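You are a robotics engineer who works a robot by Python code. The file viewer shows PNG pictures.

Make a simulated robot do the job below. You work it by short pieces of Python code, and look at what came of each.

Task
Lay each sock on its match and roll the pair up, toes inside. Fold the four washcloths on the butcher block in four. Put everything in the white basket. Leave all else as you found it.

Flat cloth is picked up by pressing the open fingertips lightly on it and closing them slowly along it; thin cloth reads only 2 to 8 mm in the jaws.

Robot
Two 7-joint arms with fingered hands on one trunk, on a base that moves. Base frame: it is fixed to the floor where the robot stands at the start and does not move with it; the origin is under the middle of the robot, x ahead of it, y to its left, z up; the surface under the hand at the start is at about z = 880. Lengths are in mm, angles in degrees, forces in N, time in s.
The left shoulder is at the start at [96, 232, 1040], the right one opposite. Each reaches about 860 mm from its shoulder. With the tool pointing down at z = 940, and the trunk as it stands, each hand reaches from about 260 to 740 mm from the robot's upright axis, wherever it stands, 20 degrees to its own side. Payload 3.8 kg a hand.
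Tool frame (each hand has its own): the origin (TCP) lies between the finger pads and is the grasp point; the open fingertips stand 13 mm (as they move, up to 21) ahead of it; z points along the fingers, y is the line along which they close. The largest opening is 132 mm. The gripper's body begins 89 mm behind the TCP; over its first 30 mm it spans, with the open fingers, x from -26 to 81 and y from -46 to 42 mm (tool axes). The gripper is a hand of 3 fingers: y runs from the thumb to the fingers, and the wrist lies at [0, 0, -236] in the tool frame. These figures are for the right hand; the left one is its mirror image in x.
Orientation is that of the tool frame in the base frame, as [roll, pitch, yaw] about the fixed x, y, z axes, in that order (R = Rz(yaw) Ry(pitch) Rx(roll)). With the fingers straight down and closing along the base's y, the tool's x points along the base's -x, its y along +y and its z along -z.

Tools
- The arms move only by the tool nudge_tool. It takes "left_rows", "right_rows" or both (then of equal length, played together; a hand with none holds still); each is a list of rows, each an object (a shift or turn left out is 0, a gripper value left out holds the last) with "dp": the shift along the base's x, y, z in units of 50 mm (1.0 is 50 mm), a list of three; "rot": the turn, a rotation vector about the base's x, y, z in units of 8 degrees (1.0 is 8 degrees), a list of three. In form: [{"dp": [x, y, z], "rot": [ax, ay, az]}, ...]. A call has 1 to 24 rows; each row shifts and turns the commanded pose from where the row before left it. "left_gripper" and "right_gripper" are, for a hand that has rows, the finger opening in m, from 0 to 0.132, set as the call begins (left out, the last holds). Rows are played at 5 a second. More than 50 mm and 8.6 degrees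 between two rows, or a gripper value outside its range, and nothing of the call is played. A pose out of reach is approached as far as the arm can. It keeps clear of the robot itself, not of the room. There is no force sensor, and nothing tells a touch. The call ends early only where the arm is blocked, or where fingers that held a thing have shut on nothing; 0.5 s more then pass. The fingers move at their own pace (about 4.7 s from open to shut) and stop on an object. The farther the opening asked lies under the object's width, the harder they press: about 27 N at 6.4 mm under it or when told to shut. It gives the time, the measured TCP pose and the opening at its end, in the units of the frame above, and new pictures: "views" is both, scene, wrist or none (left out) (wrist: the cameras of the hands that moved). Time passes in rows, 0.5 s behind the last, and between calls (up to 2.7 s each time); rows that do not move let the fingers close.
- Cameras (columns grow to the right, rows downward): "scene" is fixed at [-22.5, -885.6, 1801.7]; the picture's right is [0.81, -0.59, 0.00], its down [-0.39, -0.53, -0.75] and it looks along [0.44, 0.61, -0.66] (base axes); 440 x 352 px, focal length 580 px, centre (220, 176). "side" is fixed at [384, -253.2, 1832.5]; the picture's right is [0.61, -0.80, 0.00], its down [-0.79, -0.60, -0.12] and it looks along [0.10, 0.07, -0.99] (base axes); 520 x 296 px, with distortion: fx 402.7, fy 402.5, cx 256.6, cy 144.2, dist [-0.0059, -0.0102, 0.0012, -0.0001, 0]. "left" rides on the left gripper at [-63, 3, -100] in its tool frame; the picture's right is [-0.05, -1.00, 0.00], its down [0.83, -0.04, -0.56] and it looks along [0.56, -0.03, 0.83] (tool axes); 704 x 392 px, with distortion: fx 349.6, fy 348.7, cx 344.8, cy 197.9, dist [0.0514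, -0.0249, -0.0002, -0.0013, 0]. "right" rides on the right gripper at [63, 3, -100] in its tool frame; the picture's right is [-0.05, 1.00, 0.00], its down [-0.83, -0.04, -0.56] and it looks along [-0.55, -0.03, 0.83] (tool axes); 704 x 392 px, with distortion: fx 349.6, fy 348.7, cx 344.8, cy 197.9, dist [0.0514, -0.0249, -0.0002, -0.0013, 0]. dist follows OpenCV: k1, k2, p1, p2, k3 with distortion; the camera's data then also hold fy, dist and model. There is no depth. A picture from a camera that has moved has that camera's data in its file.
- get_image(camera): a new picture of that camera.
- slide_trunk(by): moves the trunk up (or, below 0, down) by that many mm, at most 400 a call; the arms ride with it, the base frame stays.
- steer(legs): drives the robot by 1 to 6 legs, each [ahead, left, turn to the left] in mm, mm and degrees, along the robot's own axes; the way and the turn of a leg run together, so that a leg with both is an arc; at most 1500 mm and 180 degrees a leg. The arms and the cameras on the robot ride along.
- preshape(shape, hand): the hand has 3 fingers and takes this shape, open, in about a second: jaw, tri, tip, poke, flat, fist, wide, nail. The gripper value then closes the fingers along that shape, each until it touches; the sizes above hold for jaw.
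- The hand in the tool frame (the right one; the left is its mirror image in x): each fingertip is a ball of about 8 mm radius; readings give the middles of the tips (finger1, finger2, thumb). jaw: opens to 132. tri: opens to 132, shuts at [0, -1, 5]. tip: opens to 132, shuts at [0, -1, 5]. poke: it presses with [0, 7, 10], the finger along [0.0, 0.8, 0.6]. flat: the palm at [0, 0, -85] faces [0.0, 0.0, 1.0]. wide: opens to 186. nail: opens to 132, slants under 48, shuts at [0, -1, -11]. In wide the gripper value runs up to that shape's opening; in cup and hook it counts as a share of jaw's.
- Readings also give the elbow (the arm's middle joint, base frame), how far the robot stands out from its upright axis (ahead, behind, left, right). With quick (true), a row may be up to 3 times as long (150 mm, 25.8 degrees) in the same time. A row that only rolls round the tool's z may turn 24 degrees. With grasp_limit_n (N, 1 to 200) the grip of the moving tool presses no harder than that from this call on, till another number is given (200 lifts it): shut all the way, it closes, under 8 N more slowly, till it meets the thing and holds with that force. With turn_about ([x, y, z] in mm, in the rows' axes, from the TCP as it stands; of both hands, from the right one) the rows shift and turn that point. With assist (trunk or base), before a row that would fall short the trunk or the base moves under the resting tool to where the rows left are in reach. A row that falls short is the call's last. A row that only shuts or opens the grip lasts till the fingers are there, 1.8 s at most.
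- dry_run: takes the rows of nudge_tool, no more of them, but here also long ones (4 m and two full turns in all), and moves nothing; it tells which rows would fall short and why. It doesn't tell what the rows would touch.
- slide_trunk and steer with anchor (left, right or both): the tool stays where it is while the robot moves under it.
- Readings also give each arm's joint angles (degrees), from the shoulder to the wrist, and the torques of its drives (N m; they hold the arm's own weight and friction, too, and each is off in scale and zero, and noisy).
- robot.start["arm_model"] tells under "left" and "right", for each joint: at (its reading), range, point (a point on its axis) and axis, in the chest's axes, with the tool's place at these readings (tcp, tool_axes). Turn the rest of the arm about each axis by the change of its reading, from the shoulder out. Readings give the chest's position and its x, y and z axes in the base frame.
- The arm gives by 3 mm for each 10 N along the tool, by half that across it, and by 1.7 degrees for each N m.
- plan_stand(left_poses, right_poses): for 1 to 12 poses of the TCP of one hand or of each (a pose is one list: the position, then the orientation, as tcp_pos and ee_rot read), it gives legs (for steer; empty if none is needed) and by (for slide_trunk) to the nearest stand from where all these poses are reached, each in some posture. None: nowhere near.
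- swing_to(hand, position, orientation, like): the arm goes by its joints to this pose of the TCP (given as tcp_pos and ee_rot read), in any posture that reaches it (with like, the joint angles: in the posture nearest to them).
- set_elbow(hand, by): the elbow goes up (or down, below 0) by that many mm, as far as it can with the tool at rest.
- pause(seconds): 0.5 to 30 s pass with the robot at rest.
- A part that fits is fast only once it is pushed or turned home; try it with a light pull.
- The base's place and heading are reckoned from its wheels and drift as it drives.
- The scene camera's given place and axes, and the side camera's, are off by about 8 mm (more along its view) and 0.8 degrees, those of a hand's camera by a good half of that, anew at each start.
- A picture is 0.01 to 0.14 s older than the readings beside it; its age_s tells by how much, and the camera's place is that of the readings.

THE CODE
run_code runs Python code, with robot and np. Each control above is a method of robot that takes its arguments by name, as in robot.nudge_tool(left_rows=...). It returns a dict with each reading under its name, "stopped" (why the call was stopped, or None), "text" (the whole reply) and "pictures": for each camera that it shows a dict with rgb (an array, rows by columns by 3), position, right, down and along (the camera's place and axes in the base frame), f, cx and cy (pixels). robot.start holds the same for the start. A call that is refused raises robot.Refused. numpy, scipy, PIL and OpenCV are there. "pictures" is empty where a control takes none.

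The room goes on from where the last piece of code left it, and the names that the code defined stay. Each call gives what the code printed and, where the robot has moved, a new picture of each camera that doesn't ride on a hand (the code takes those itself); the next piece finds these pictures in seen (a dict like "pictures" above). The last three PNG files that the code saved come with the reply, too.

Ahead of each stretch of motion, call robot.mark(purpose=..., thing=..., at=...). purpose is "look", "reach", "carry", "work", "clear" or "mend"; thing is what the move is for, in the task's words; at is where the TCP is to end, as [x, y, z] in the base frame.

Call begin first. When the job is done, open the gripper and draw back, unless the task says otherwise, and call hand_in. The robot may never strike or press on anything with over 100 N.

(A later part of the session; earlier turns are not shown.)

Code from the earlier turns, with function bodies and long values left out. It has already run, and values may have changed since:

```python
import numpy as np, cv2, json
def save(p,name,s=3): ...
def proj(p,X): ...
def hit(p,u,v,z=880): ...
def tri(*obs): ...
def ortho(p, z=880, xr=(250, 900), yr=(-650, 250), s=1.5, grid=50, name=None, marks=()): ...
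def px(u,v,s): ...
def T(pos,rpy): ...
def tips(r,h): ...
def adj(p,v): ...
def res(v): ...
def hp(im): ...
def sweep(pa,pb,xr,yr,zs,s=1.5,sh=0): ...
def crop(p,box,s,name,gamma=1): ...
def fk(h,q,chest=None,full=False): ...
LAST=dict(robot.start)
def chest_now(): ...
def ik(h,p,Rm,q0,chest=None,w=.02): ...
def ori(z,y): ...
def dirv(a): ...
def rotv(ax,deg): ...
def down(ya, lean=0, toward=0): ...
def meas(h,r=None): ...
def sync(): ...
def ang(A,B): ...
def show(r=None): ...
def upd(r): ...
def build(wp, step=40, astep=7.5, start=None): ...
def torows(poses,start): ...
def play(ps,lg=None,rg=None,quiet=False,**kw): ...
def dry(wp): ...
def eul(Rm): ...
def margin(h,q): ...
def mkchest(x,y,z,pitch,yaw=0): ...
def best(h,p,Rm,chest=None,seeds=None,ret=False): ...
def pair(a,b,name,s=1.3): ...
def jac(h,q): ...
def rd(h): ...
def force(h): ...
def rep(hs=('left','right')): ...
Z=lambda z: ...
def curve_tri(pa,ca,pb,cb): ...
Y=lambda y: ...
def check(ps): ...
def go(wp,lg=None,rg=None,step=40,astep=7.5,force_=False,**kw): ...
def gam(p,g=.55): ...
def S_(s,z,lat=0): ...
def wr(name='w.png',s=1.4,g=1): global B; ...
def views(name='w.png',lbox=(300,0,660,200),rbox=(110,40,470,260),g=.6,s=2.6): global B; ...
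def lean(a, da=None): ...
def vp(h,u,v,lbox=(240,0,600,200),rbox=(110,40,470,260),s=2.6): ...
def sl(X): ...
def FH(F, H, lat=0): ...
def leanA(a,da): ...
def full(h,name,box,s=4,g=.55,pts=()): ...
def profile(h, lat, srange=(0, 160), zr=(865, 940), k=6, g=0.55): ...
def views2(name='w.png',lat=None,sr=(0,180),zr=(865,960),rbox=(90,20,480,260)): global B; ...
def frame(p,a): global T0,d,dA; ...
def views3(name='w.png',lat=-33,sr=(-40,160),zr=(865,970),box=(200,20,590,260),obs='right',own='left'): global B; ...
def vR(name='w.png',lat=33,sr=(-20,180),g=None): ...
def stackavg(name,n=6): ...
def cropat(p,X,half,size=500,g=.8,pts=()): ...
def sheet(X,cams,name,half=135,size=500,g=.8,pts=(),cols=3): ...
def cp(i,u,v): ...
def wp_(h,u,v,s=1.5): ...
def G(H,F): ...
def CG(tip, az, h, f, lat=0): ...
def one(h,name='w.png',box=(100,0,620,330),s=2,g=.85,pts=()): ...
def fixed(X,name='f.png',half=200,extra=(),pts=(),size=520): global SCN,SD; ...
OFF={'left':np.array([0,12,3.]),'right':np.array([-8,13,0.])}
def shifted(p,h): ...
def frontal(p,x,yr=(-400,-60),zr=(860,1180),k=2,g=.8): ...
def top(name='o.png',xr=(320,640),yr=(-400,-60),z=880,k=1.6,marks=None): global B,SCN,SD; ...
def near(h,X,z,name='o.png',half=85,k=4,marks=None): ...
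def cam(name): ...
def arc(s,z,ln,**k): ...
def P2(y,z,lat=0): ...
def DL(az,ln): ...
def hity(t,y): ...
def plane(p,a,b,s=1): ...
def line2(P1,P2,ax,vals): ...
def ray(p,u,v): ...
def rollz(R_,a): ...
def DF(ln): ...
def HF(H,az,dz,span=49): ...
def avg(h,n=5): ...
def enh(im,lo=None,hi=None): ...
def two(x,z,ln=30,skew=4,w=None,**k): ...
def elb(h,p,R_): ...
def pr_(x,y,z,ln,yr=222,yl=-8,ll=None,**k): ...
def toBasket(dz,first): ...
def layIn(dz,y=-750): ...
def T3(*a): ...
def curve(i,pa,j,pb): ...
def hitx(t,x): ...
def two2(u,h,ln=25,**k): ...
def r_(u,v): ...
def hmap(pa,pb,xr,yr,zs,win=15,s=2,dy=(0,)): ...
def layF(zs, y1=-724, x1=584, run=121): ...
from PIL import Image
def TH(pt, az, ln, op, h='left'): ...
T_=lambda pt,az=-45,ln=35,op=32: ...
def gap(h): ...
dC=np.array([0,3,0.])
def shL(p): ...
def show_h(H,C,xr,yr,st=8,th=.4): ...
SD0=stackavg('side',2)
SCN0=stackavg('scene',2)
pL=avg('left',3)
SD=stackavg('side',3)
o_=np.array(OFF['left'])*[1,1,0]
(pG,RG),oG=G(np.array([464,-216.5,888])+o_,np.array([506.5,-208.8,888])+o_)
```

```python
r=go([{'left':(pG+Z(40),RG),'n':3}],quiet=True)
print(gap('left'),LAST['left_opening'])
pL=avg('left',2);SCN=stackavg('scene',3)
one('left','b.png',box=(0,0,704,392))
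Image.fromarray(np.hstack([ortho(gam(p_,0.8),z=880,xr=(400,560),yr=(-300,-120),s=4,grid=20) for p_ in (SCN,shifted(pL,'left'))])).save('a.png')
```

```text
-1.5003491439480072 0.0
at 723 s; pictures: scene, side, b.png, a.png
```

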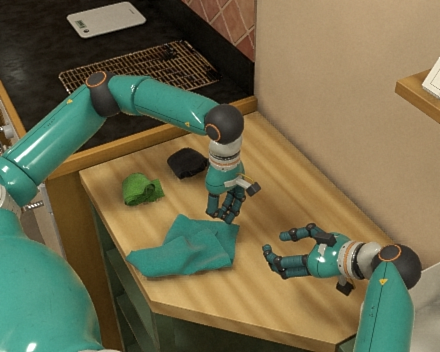

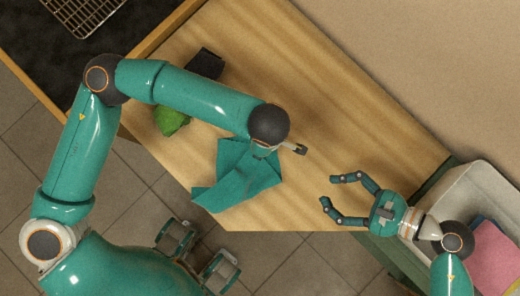

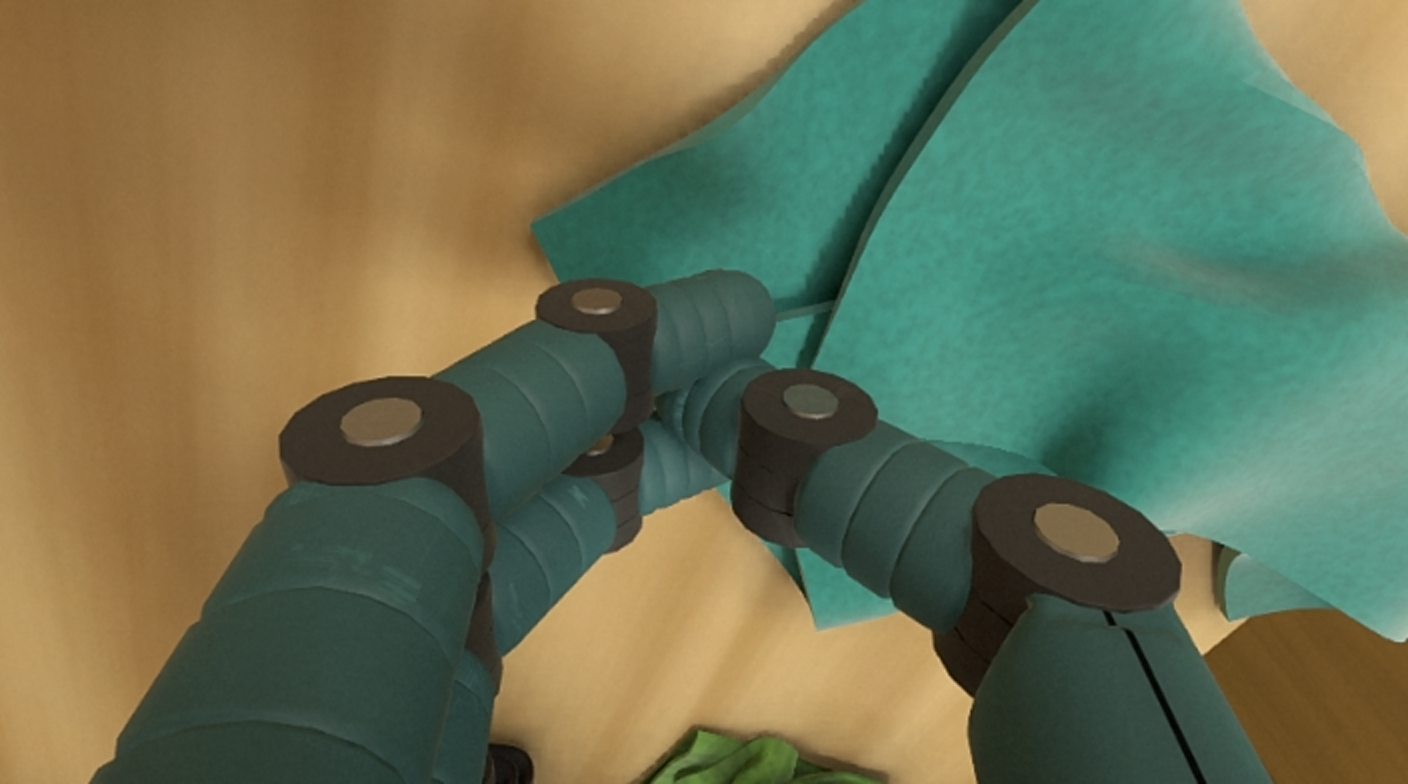

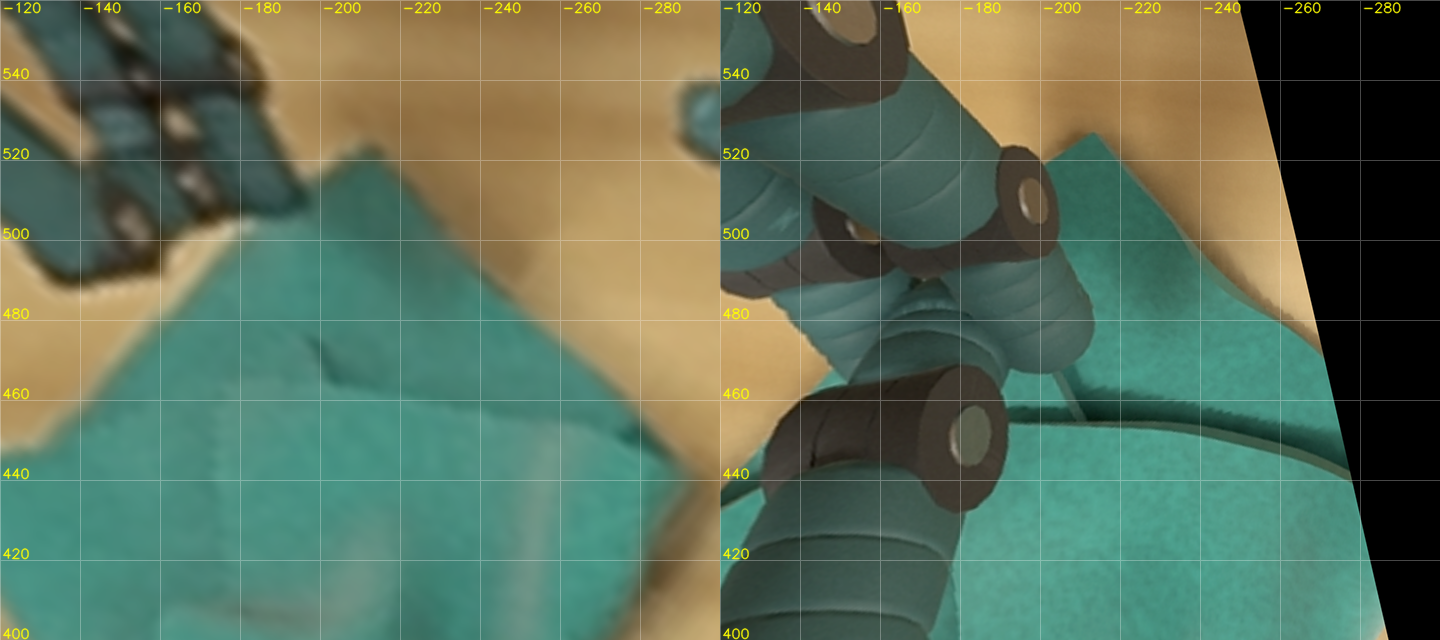

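```python
Cw=np.array([525,-213,0.])+np.array(OFF['right'])
(pG,RG),oG=CG(Cw,192,(6,884),(52,884));print(pG,oG)
r=go([{'left':((478,-160,985),down(8,12,-50)),'right':((480,-365,992),down(198,50,100)),'n':3},{'left':((455,-70,1050),down(8,40,-62)),'right':((490,-310,975),down(195,24,95)),'n':4},{'left':((440,-20,1075),down(8,50,-62)),'right':(pG+Z(48),RG),'n':4}],lg=28,rg=oG,grasp_limit_n=200,quiet=True)
pR=avg('right',3);print(gap('left'))
Image.fromarray(ortho(gam(pR,0.8),z=878,xr=(400,560),yr=(-290,-120),s=5,grid=20,marks=[Cw+Z(878)])).save('a.png')
```

```text
[ 487.65557198 -206.23735072  888.5       ] 30.000000000000036
45.001980031686905
at 726 s; pictures: scene, side, a.png
```

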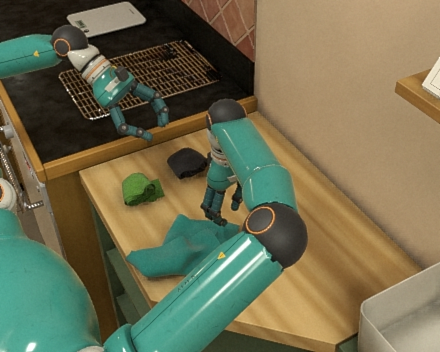

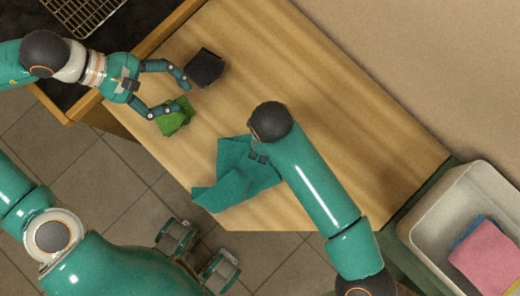

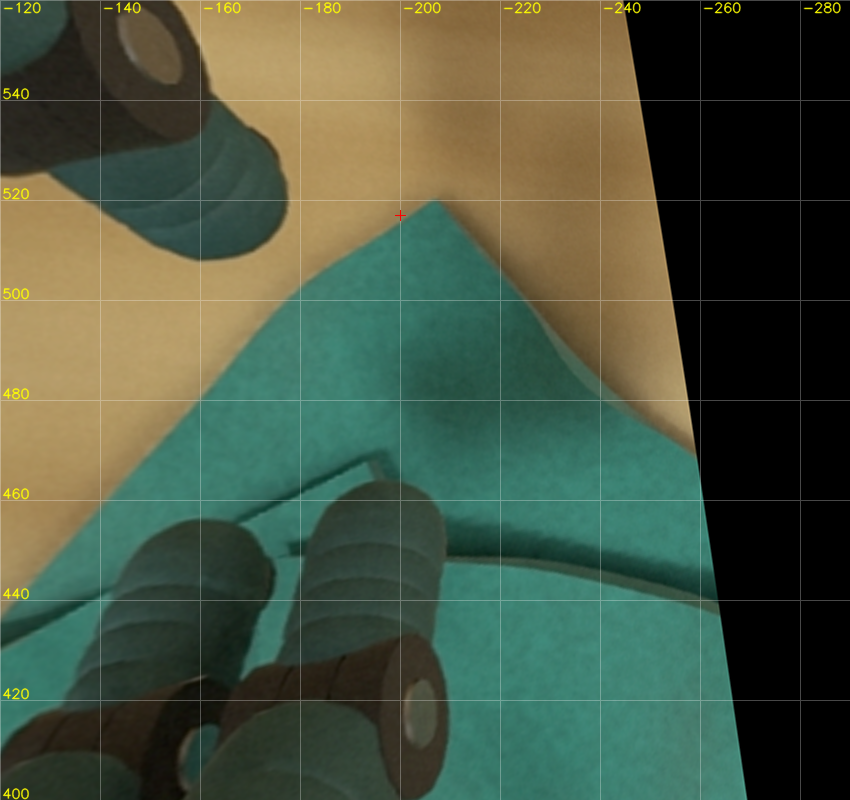

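```python
(pG,RG),oG=CG((520,-206.5),195,(6,884),(52,884))
r=go([{'right':(pG+Z(14),RG),'n':2},{'right':(pG,RG),'n':2}],quiet=True)
r=go([{'right':(pG,RG),'n':8}],rg=0,grasp_limit_n=25,quiet=True)
print(gap('right'),LAST['right_opening'])
one('right','b.png',box=(0,0,704,392))
```

```text
18.298150504551316 0.0
at 730 s; pictures: scene, side, b.png
```

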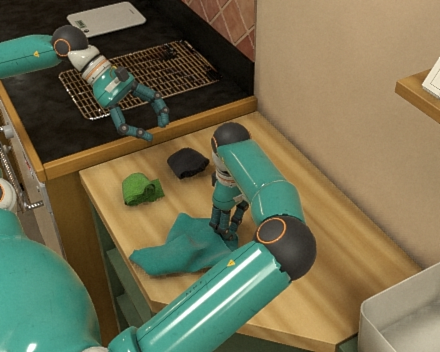

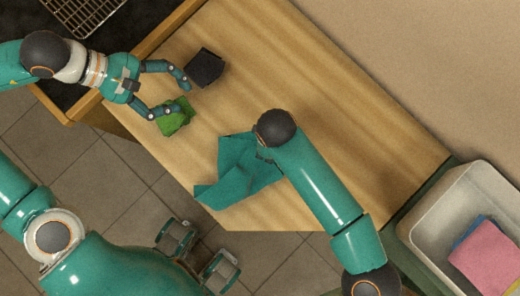

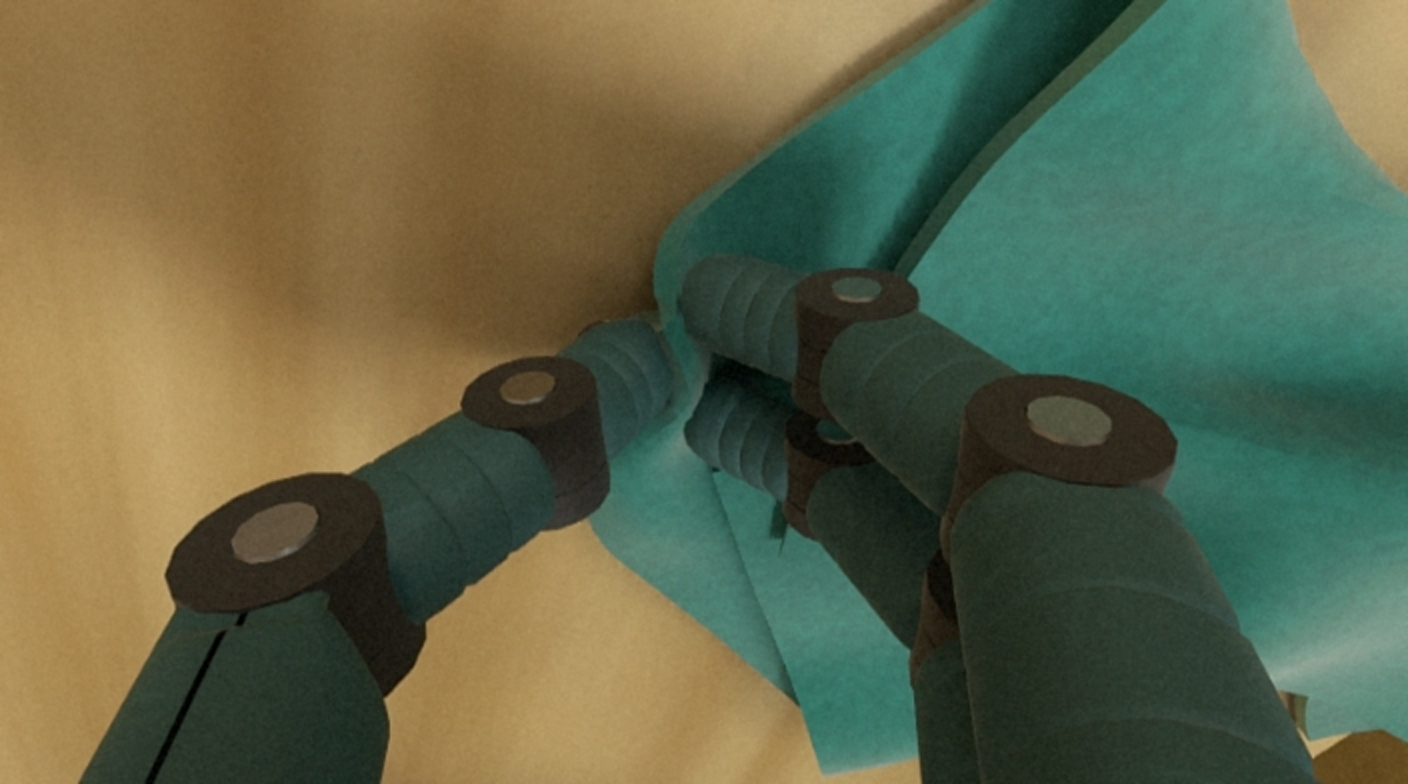

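```python
r=go([{'right':(pG+Z(30),RG),'n':2},{'right':((482,-222,1000),down(192,12,10))},{'right':((476,-250,1120),down(186,24,10))},{'right':((476,-275,1205),down(180,31,8))},{'right':((476,-280,1218),down(178,32,8)),'n':3},{'right':(None,None),'n':6}],step=34,quiet=True)
print(gap('right'))
pR=cam('right');pL=cam('left');SD=stackavg('side',2);SCN=stackavg('scene',2)
sheet(np.array([480,-290,1040.]),[shifted(pR,'right'),shL(pL),SCN,SD],'a.png',140,700,cols=2)
```

```text
16.900309984448686
at 736 s; pictures: scene, side, a.png
```

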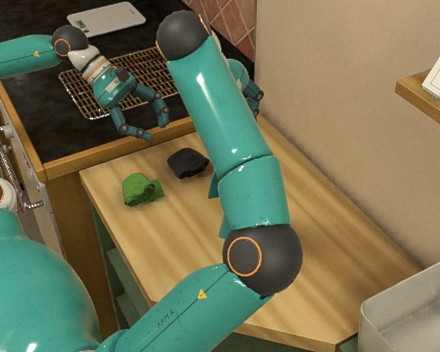

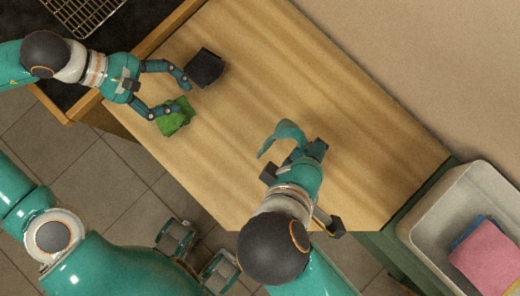

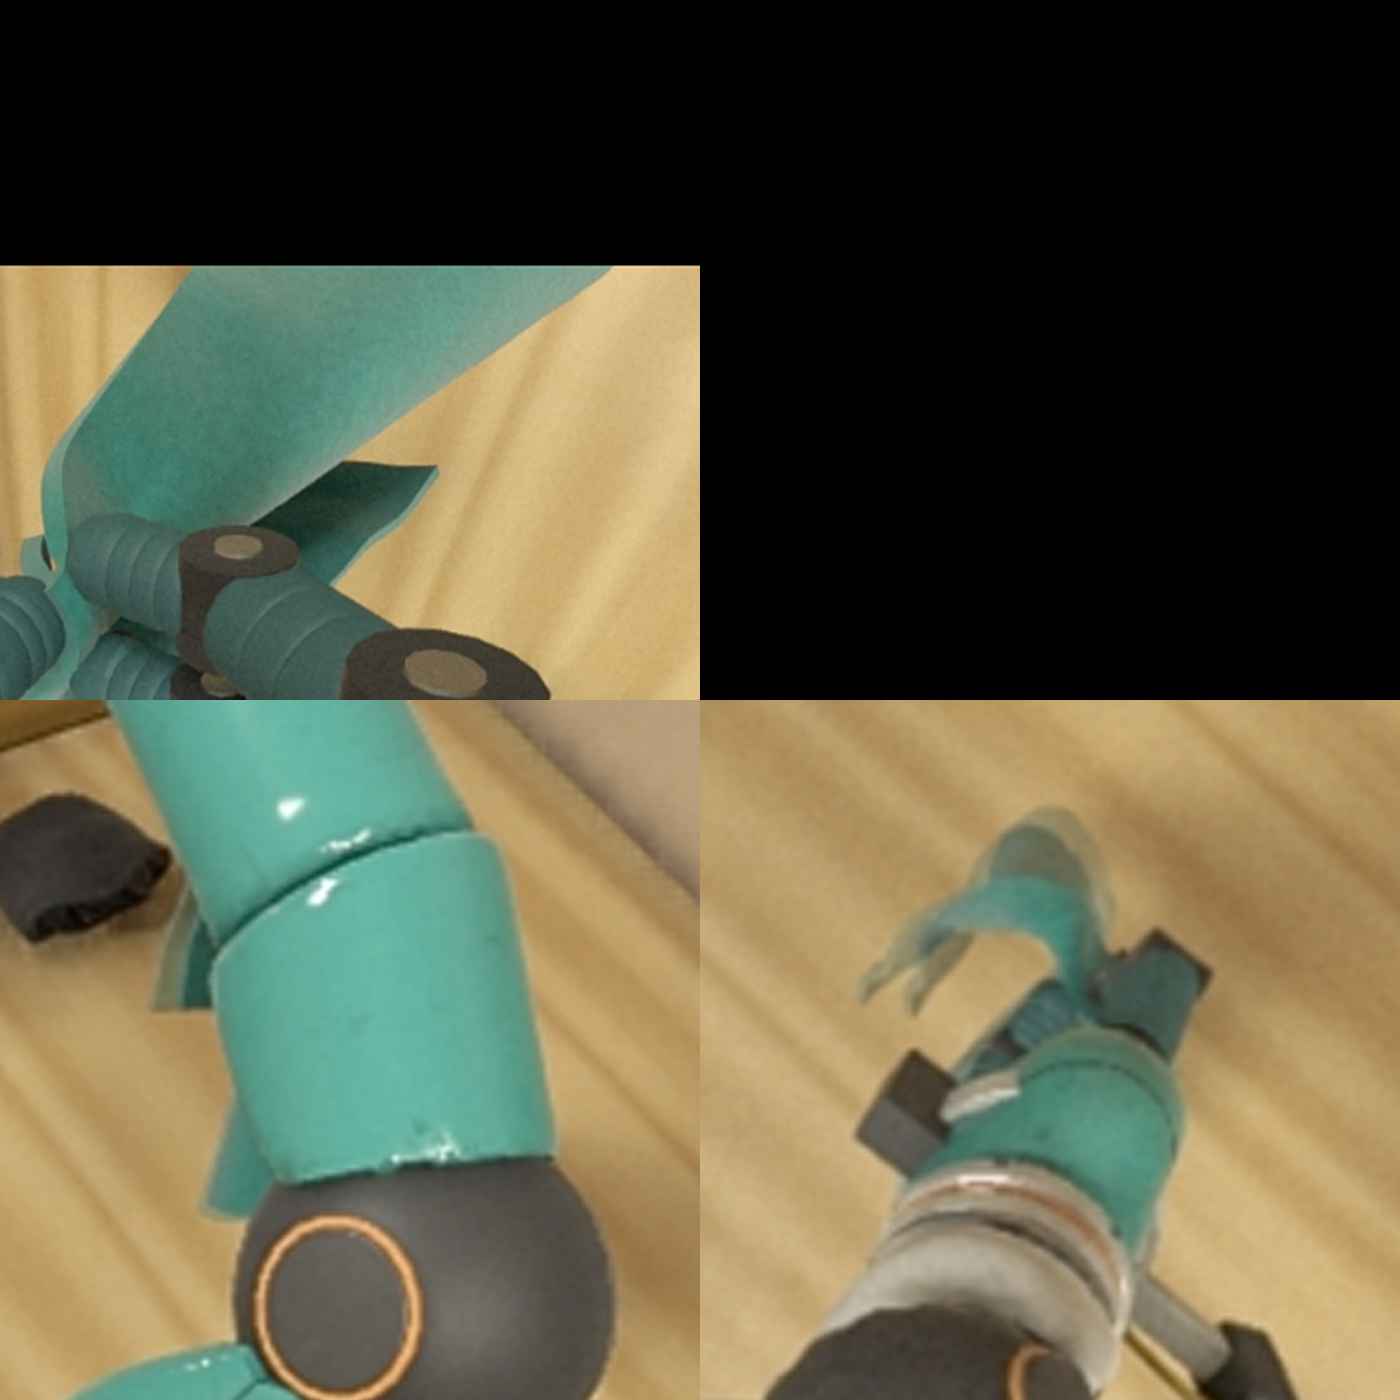

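```python
r=go([{'right':((470,-284,1220),down(156,32,-14)),'left':((448,-70,1060),down(24,58,-56)),'n':5},{'right':((466,-288,1222),down(138,32,-32)),'left':((458,-118,1050),down(38,66,-50)),'n':6},{'right':(None,None),'n':8}],quiet=True)
print(gap('right'))
pR=cam('right');pL=cam('left');SD=stackavg('side',2);SCN=stackavg('scene',2)
sheet(np.array([510,-235,1030.]),[shifted(pR,'right'),shL(pL),SCN,SD],'a.png',100,700,cols=2)
```

```text
t 742.8 stopped: None base [-17.0, -228.2, 0.1] chest [35.3, -225.3, 1023.3]
  left [ 458.5 -119.2 1050.4] err [ 0.5 -1.2  0.4] 0.3 open 27.9 q [107, 104, -51, 140, -92, 32, -60] tq [7.34, 3.61, 4.38, -2.68]
  right [ 468.7 -286.1 1220.2] err [ 2.7  1.9 -1.8] 6.2 open 0.0 q [170, 46, -82, 78, -77, 114, 100] tq [9.32, 1.98, 5.64, -4.88]
time_s: 742.8
left_tcp_pos: [458.5, -119.2, 1050.4]
left_ee_rot: [176.3, 65.8, 125.8]
left_opening: 27.9
left_shape: jaw
left_fingertips: [[-12.0, 22.6, 5.0], [11.7, 22.0, 5.4], [0.5, -22.7, 4.1]]
left_joint angles: [107.3, 103.6, -50.6, 139.7, -91.5, 32.3, -60.4]
left_joint torques: [7.34, 3.61, 4.38, -2.68, -0.46, -0.86, -0.05]
left_elbow: [176.9, 307.1, 1113.1]
right_tcp_pos: [468.7, -286.1, 1220.2]
right_ee_rot: [-148.3, 5.8, -124.3]
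right_opening: 0.0
right_shape: jaw
right_fingertips: [[11.9, 10.9, 6.4], [-12.1, 9.1, 6.1], [-0.2, -5.7, 5.6]]
right_joint angles: [170.2, 45.8, -82.4, 78.1,
Traceback (most recent call last):
  File "code298", line 1, in <module>
    r=go([{'right':((470,-284,1220),down(156,32,-14)),'left':((448,-70,1060),down(24,58,-56)),'n':5},{'right':((466,-288,1222),down(138,32,-32)),'left':((458,-118,1050),down(38,66,-50)),'n':6},{'right':(None,None),'n':8}],quiet=True)
  File "code18", line 15, in go
    return play(ps,lg,rg,**kw)
  File "code6", line 79, in play
    show();print(r['text'][:600]);sync();raise RuntimeError('stopped')
                                         ^^^^^^^^^^^^^^^^^^^^^^^^^^^^^
RuntimeError: stopped
at 743 s; pictures: scene, side
```

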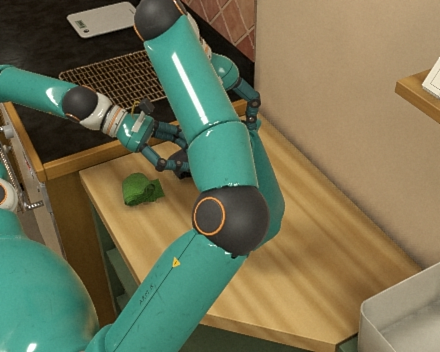

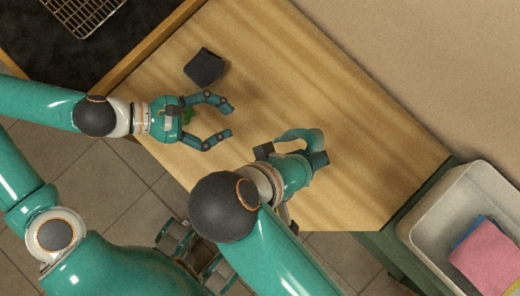

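```python
print(LAST['text'][-700:])
pR=cam('right');pL=cam('left');SD=stackavg('side',2);SCN=stackavg('scene',2)
pR=cam('right');pL=cam('left');SD=stackavg('side',2)
sheet(np.array([505,-235,1030.]),[shifted(pR,'right'),shL(pL),SCN,SD],'a.png',100,700,cols=2)
Image.fromarray(gam(pL,0.7)['rgb']).resize((1408,784),Image.LANCZOS).save('b.png')
```

```text
ht_ee_rot: [-148.3, 5.8, -124.3]
right_opening: 0.0
right_shape: jaw
right_fingertips: [[11.9, 10.9, 6.4], [-12.1, 9.1, 6.1], [-0.2, -5.7, 5.6]]
right_joint angles: [170.2, 45.8, -82.4, 78.1, -76.8, 114.5, 100.1]
right_joint torques: [9.32, 1.98, 5.64, -4.88, -0.54, -0.01, 0.02]
right_elbow: [279.0, -492.9, 1293.0]
left joints allow a turn about the tool's z of: [110.0, -230.0]
right joints allow a turn about the tool's z of: [70.0, -270.0]
trunk travel left (down, up): [-323.0, 158.0]
robot x, y, heading: [-17.0, -228.2, 0.1]
stands out: [510.0, 280.0, 600.0, 340.0]
chest position: [35.3, -225.3, 1023.3]
chest axes: [[0.8566, -0.0011, -0.5159], [0.0013, 1.0, 0.0], [0.5159, -0.0006, 0.8566]]
at 743 s; pictures: a.png, b.png
```

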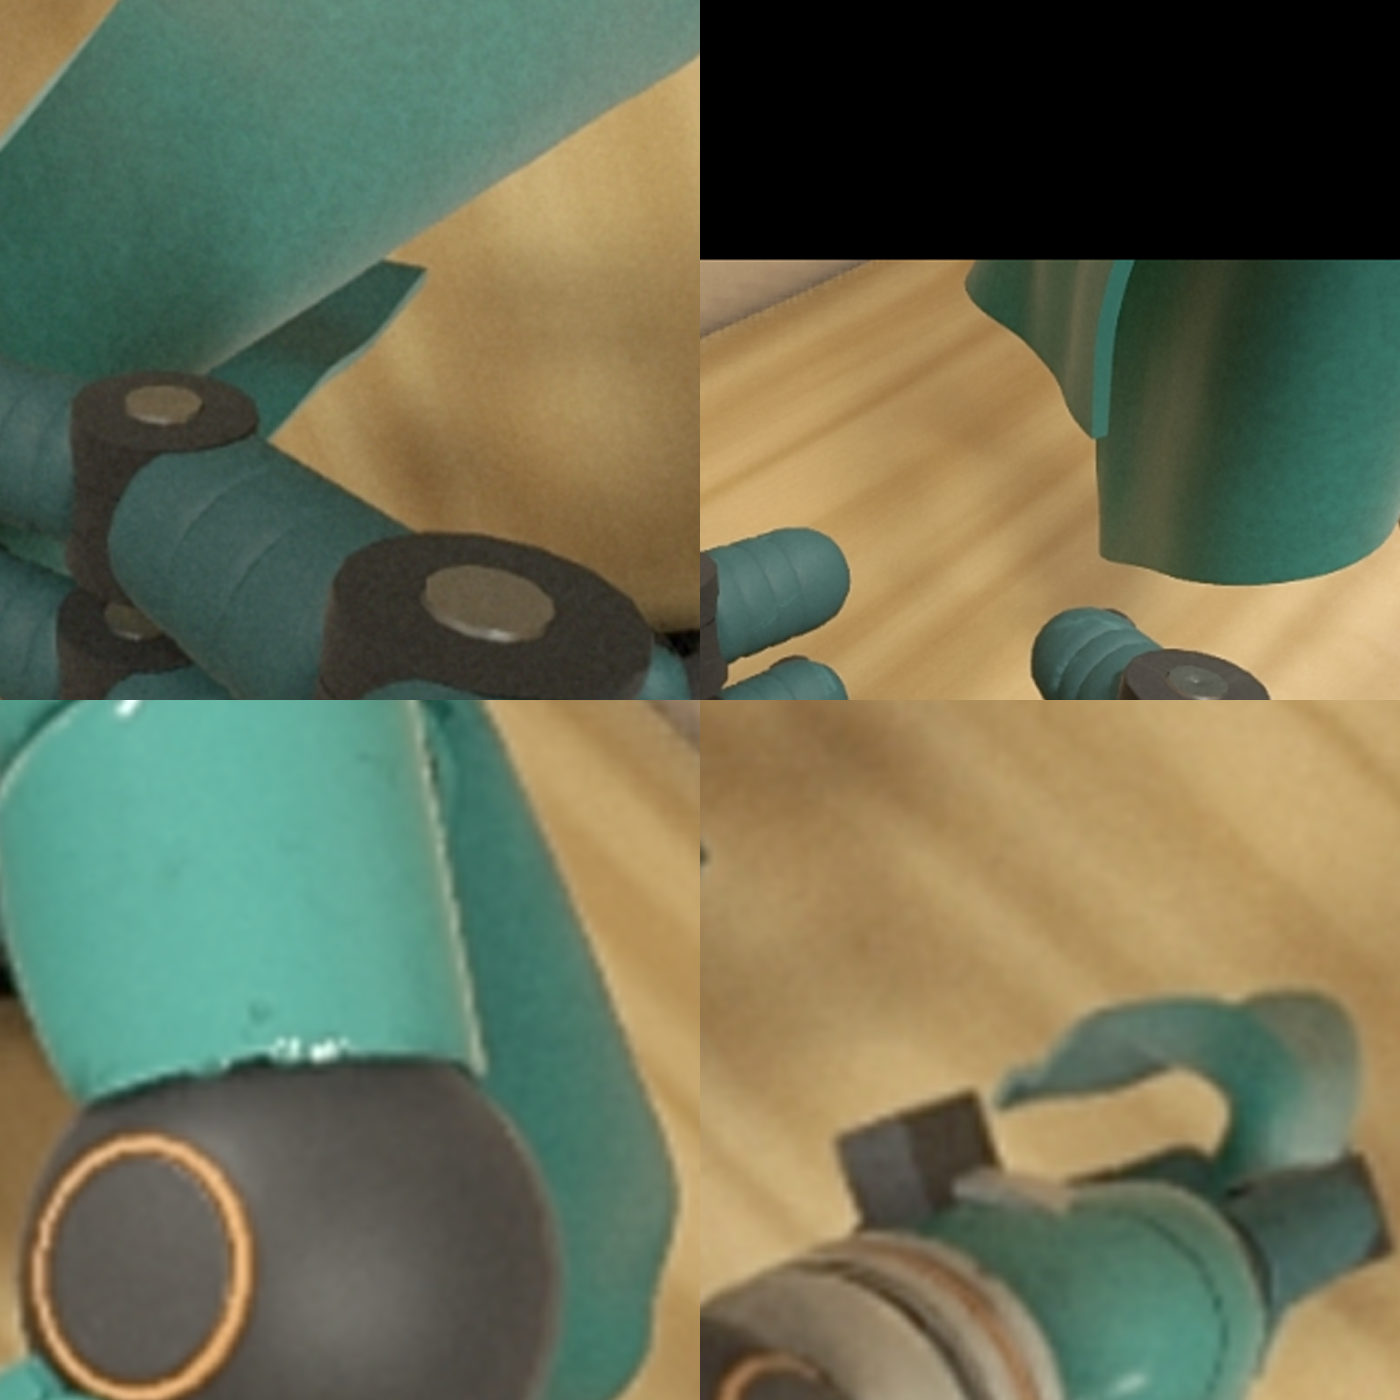

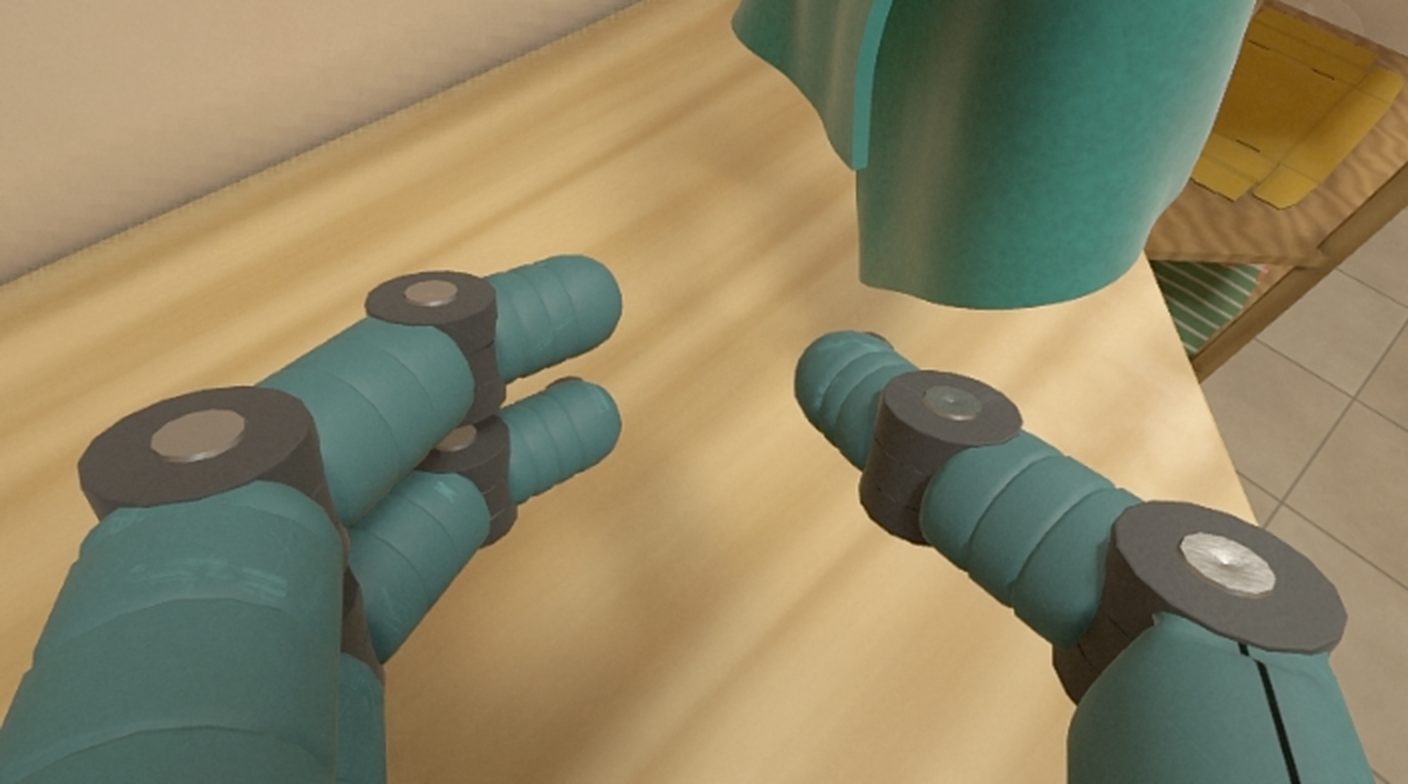

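```python
print('tip',T3((1,1103,437),(0,427,269)),T3((1,1103,437),(3,997,1108)))
print('up edge');curve(1,[(1102,400),(1104,355),(1112,305),(1124,262)],0,[(427,269),(400,305),(375,340),(325,380),(290,415),(268,440),(240,470)])
print('up edge/side');curve(1,[(1102,400),(1104,355),(1112,305),(1124,262)],3,[(997,1108),(1010,1078),(1050,1075),(1100,1072),(1150,1068),(1190,1070)])
print('low edge/side');curve(1,[(1075,415),(1052,370),(1020,335),(985,312)],3,[(997,1108),(1040,1070),(1070,1030),(1120,1003),(1180,995),(1240,1000),(1300,992),(1345,1010)])
print([hit(*cp(0,385,260),z).round() for z in (1020,1010,1000)])
```

```text
tip (array([ 487., -241., 1009.]), array([0.3, 0.3])) (array([ 484., -233., 1016.]), array([0.3, 0.3]))
up edge
(1102, 400) [ 490. -240. 1020.] 0.1 [410. 292.]
(1104, 355) [ 492. -239. 1032.] 0.0 [390. 320.]
(1112, 305) [ 493. -240. 1044.] 0.0 [371. 343.]
(1124, 262) [ 494. -241. 1053.] 0.0 [356. 355.]
up edge/side
(1102, 400) [ 486. -232. 1026.] 0.0 [1002. 1097.]
(1104, 355) [ 488. -231. 1038.] 0.1 [1007. 1085.]
(1112, 305) [ 490. -232. 1049.] 0.0 [1014. 1078.]
(1124, 262) [ 491. -235. 1057.] 0.0 [1025. 1077.]
low edge/side
(1075, 415) [ 494. -235. 1016.] 0.1 [1023. 1085.]
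(1052, 370) [ 504. -236. 1024.] 0.0 [1049. 1058.]
(1020, 335) [ 516. -237. 1028.] 0.0 [1079. 1025.]
(985, 312) [ 536. -249. 1021.] 0.0 [1151.  999.]
[array([ 491., -250., 1020.]), array([ 495., -248., 1010.]), array([ 499., -245., 1000.])]
at 743 s; pictures: none, as the robot has not moved
```

```python
sync()
pL1=pL
Rl=down(53,66,-38);g_=np.array([502,-247,1026.])+OFF['left']+dC-5*Rl[:,2]
r=go([{'left':(g_-np.array([38,-27,-8]),Rl),'n':5}],quiet=True)
pR=cam('right');pL=cam('left');SD=stackavg('side',2)
sheet(np.array([490,-240,1020.]),[shL(pL1),shL(pL),shifted(pR,'right'),SD],'a.png',60,600,cols=2,g=.7)
print(tips(LAST,'left')-OFF['left']-dC)
```

```text
[[ 481.25545402 -204.86952166 1044.60929631]
 [ 473.35883093 -199.93082769 1022.80419036]
 [ 448.82993374 -237.26332021 1034.19884723]]
at 746 s; pictures: scene, side, a.png
```

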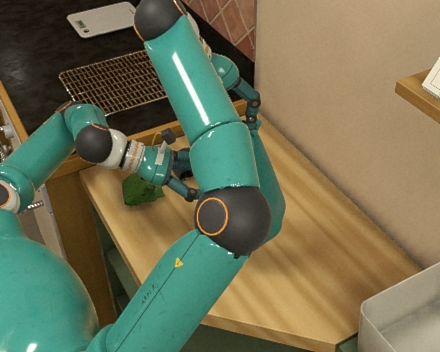

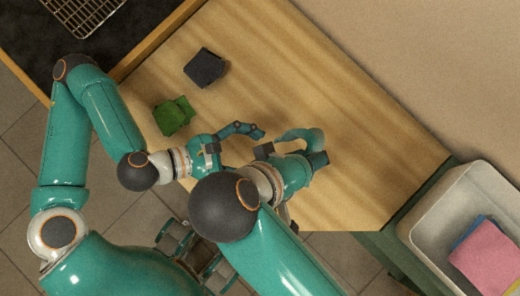

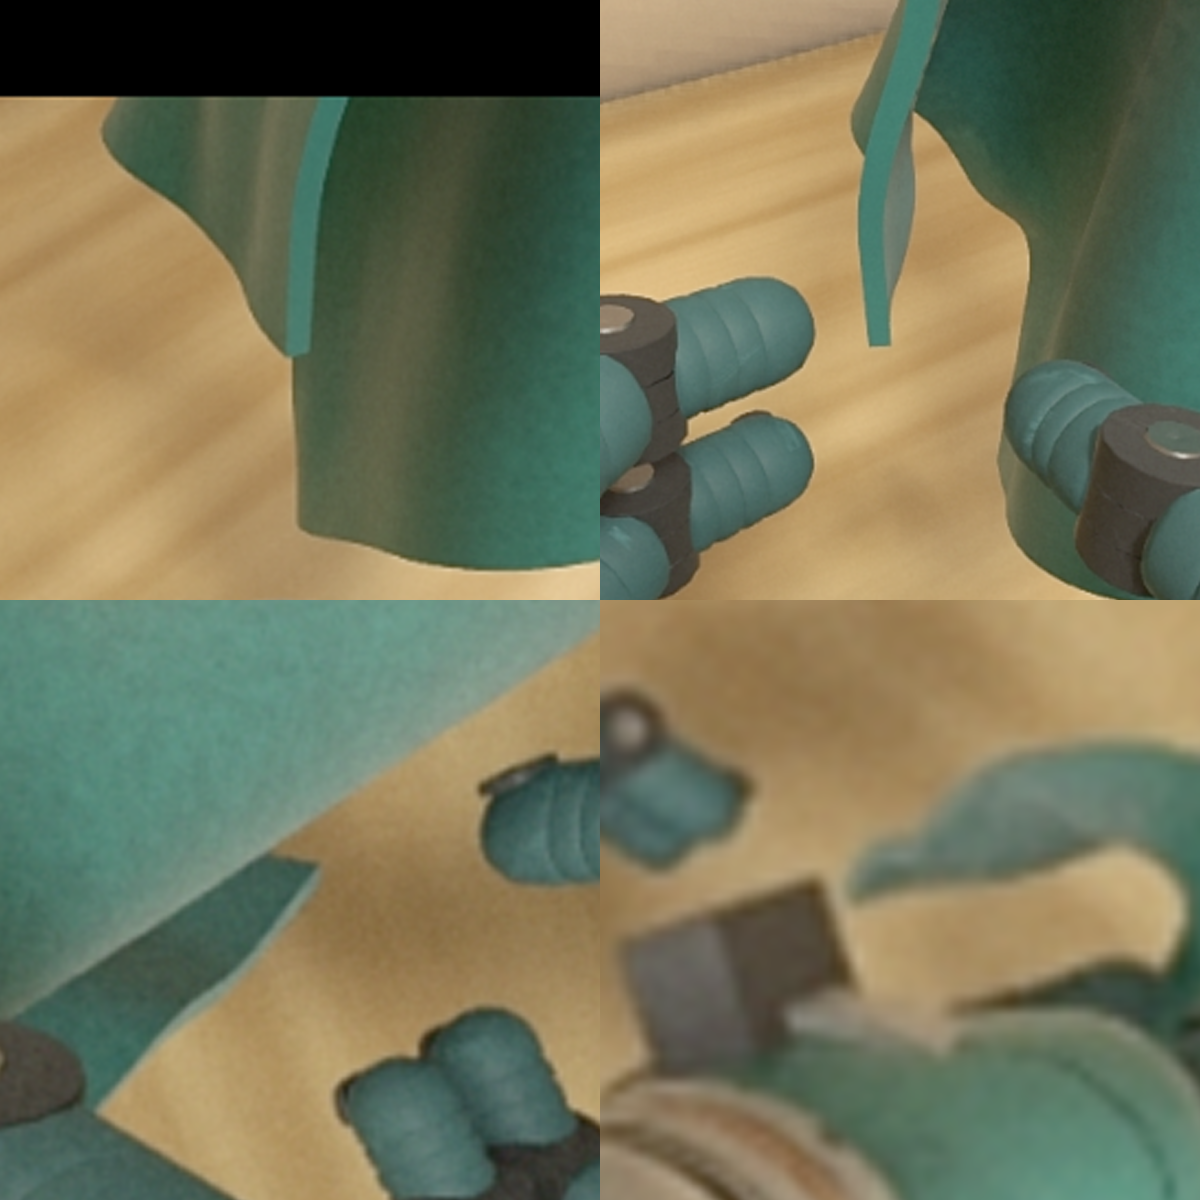

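```python
print('LL',T3((0,299,353),(1,880,345)),' LR',T3((1,880,345),(2,320,867)),' LS',T3((1,880,345),(3,846,897)))
print('thumb by R',T3((1,1055,410),(2,530,828)))
print('low edge');curve(0,[(262,328),(232,262),(190,212),(135,175)],1,[(880,345),(895,300),(908,250),(912,200),(900,170),(870,155),(852,130)])
print('up edge');curve(0,[(301,290),(305,220),(318,160),(335,105)],1,[(880,345),(873,270),(872,210),(885,150),(905,80),(928,0)])
```

```text
LL (array([ 484., -231., 1018.]), array([0.5, 0.5]))  LR (array([ 492., -239., 1003.]), array([1.3, 1.3]))  LS (array([ 484., -231., 1018.]), array([0., 0.]))
thumb by R (array([ 451., -240., 1031.]), array([1.6, 1.6]))
low edge
(262, 328) [ 499. -246. 1006.] 0.0 [893. 307.]
(232, 262) [ 520. -267.  999.] 0.1 [909. 235.]
(190, 212) [ 541. -282.  994.] 0.0 [904. 181.]
(135, 175) [ 554. -276. 1001.] 0.0 [861. 142.]
up edge
(301, 290) [ 486. -231. 1029.] 0.0 [876. 300.]
(305, 220) [ 489. -232. 1040.] 0.0 [873. 243.]
(318, 160) [ 490. -232. 1050.] 0.0 [875. 196.]
(335, 105) [ 490. -234. 1057.] 0.0 [885. 151.]
at 746 s; pictures: none, as the robot has not moved
```

```python
g_=np.array([499.5,-244,1028.])+OFF['left']+dC-5*Rl[:,2]
r=go([{'left':(g_,Rl),'n':3}],quiet=True)
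r=go([{'left':(g_,Rl),'n':7}],lg=0,grasp_limit_n=25,quiet=True)
pL=cam('left');pR=cam('right');print(gap('left'),gap('right'))
sheet(np.array([495,-242,1026.]),[shL(pL),shifted(pR,'right')],'a.png',50,650,cols=2,g=.7)
print(np.linalg.norm(tips(LAST,'left').mean(0)-OFF['left']-dC-(tips(LAST,'right').mean(0)-OFF['right'])))
```

```text
10.052808199207124 15.100000000000044
194.63846236483826
at 751 s; pictures: scene, side, a.png
```

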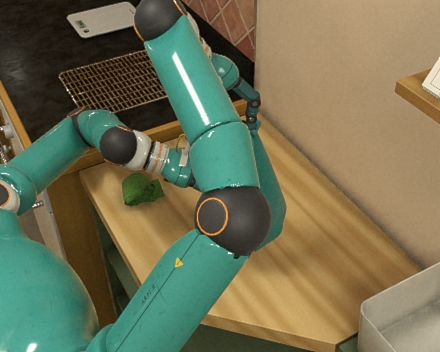

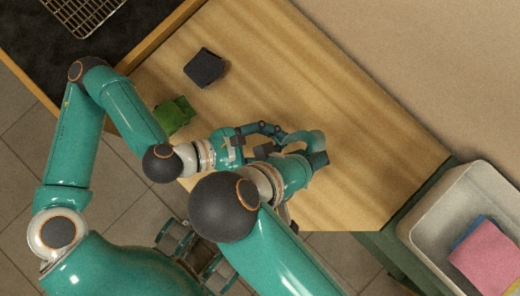

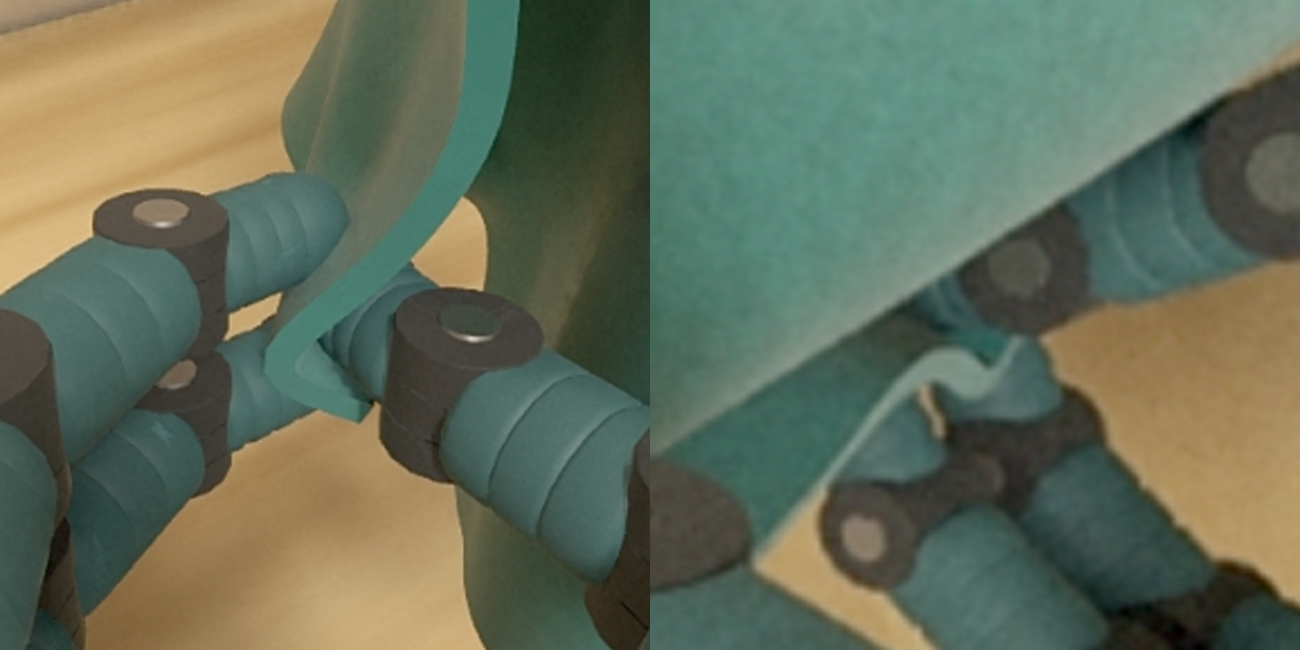

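```python
SD=stackavg('side',3);SCN=stackavg('scene',3)
a=Image.fromarray(SD['rgb'].astype(np.uint8)).resize((1040,592),Image.LANCZOS);b=Image.fromarray(SCN['rgb'].astype(np.uint8)).resize((880,704),Image.LANCZOS)
a.save('a.png');b.save('b.png')
l=cam('left');r=cam('right')
Image.fromarray(np.vstack([l['rgb'],r['rgb']]).astype(np.uint8)).save('c.png')
```

```text
at 751 s; pictures: a.png, b.png, c.png
```

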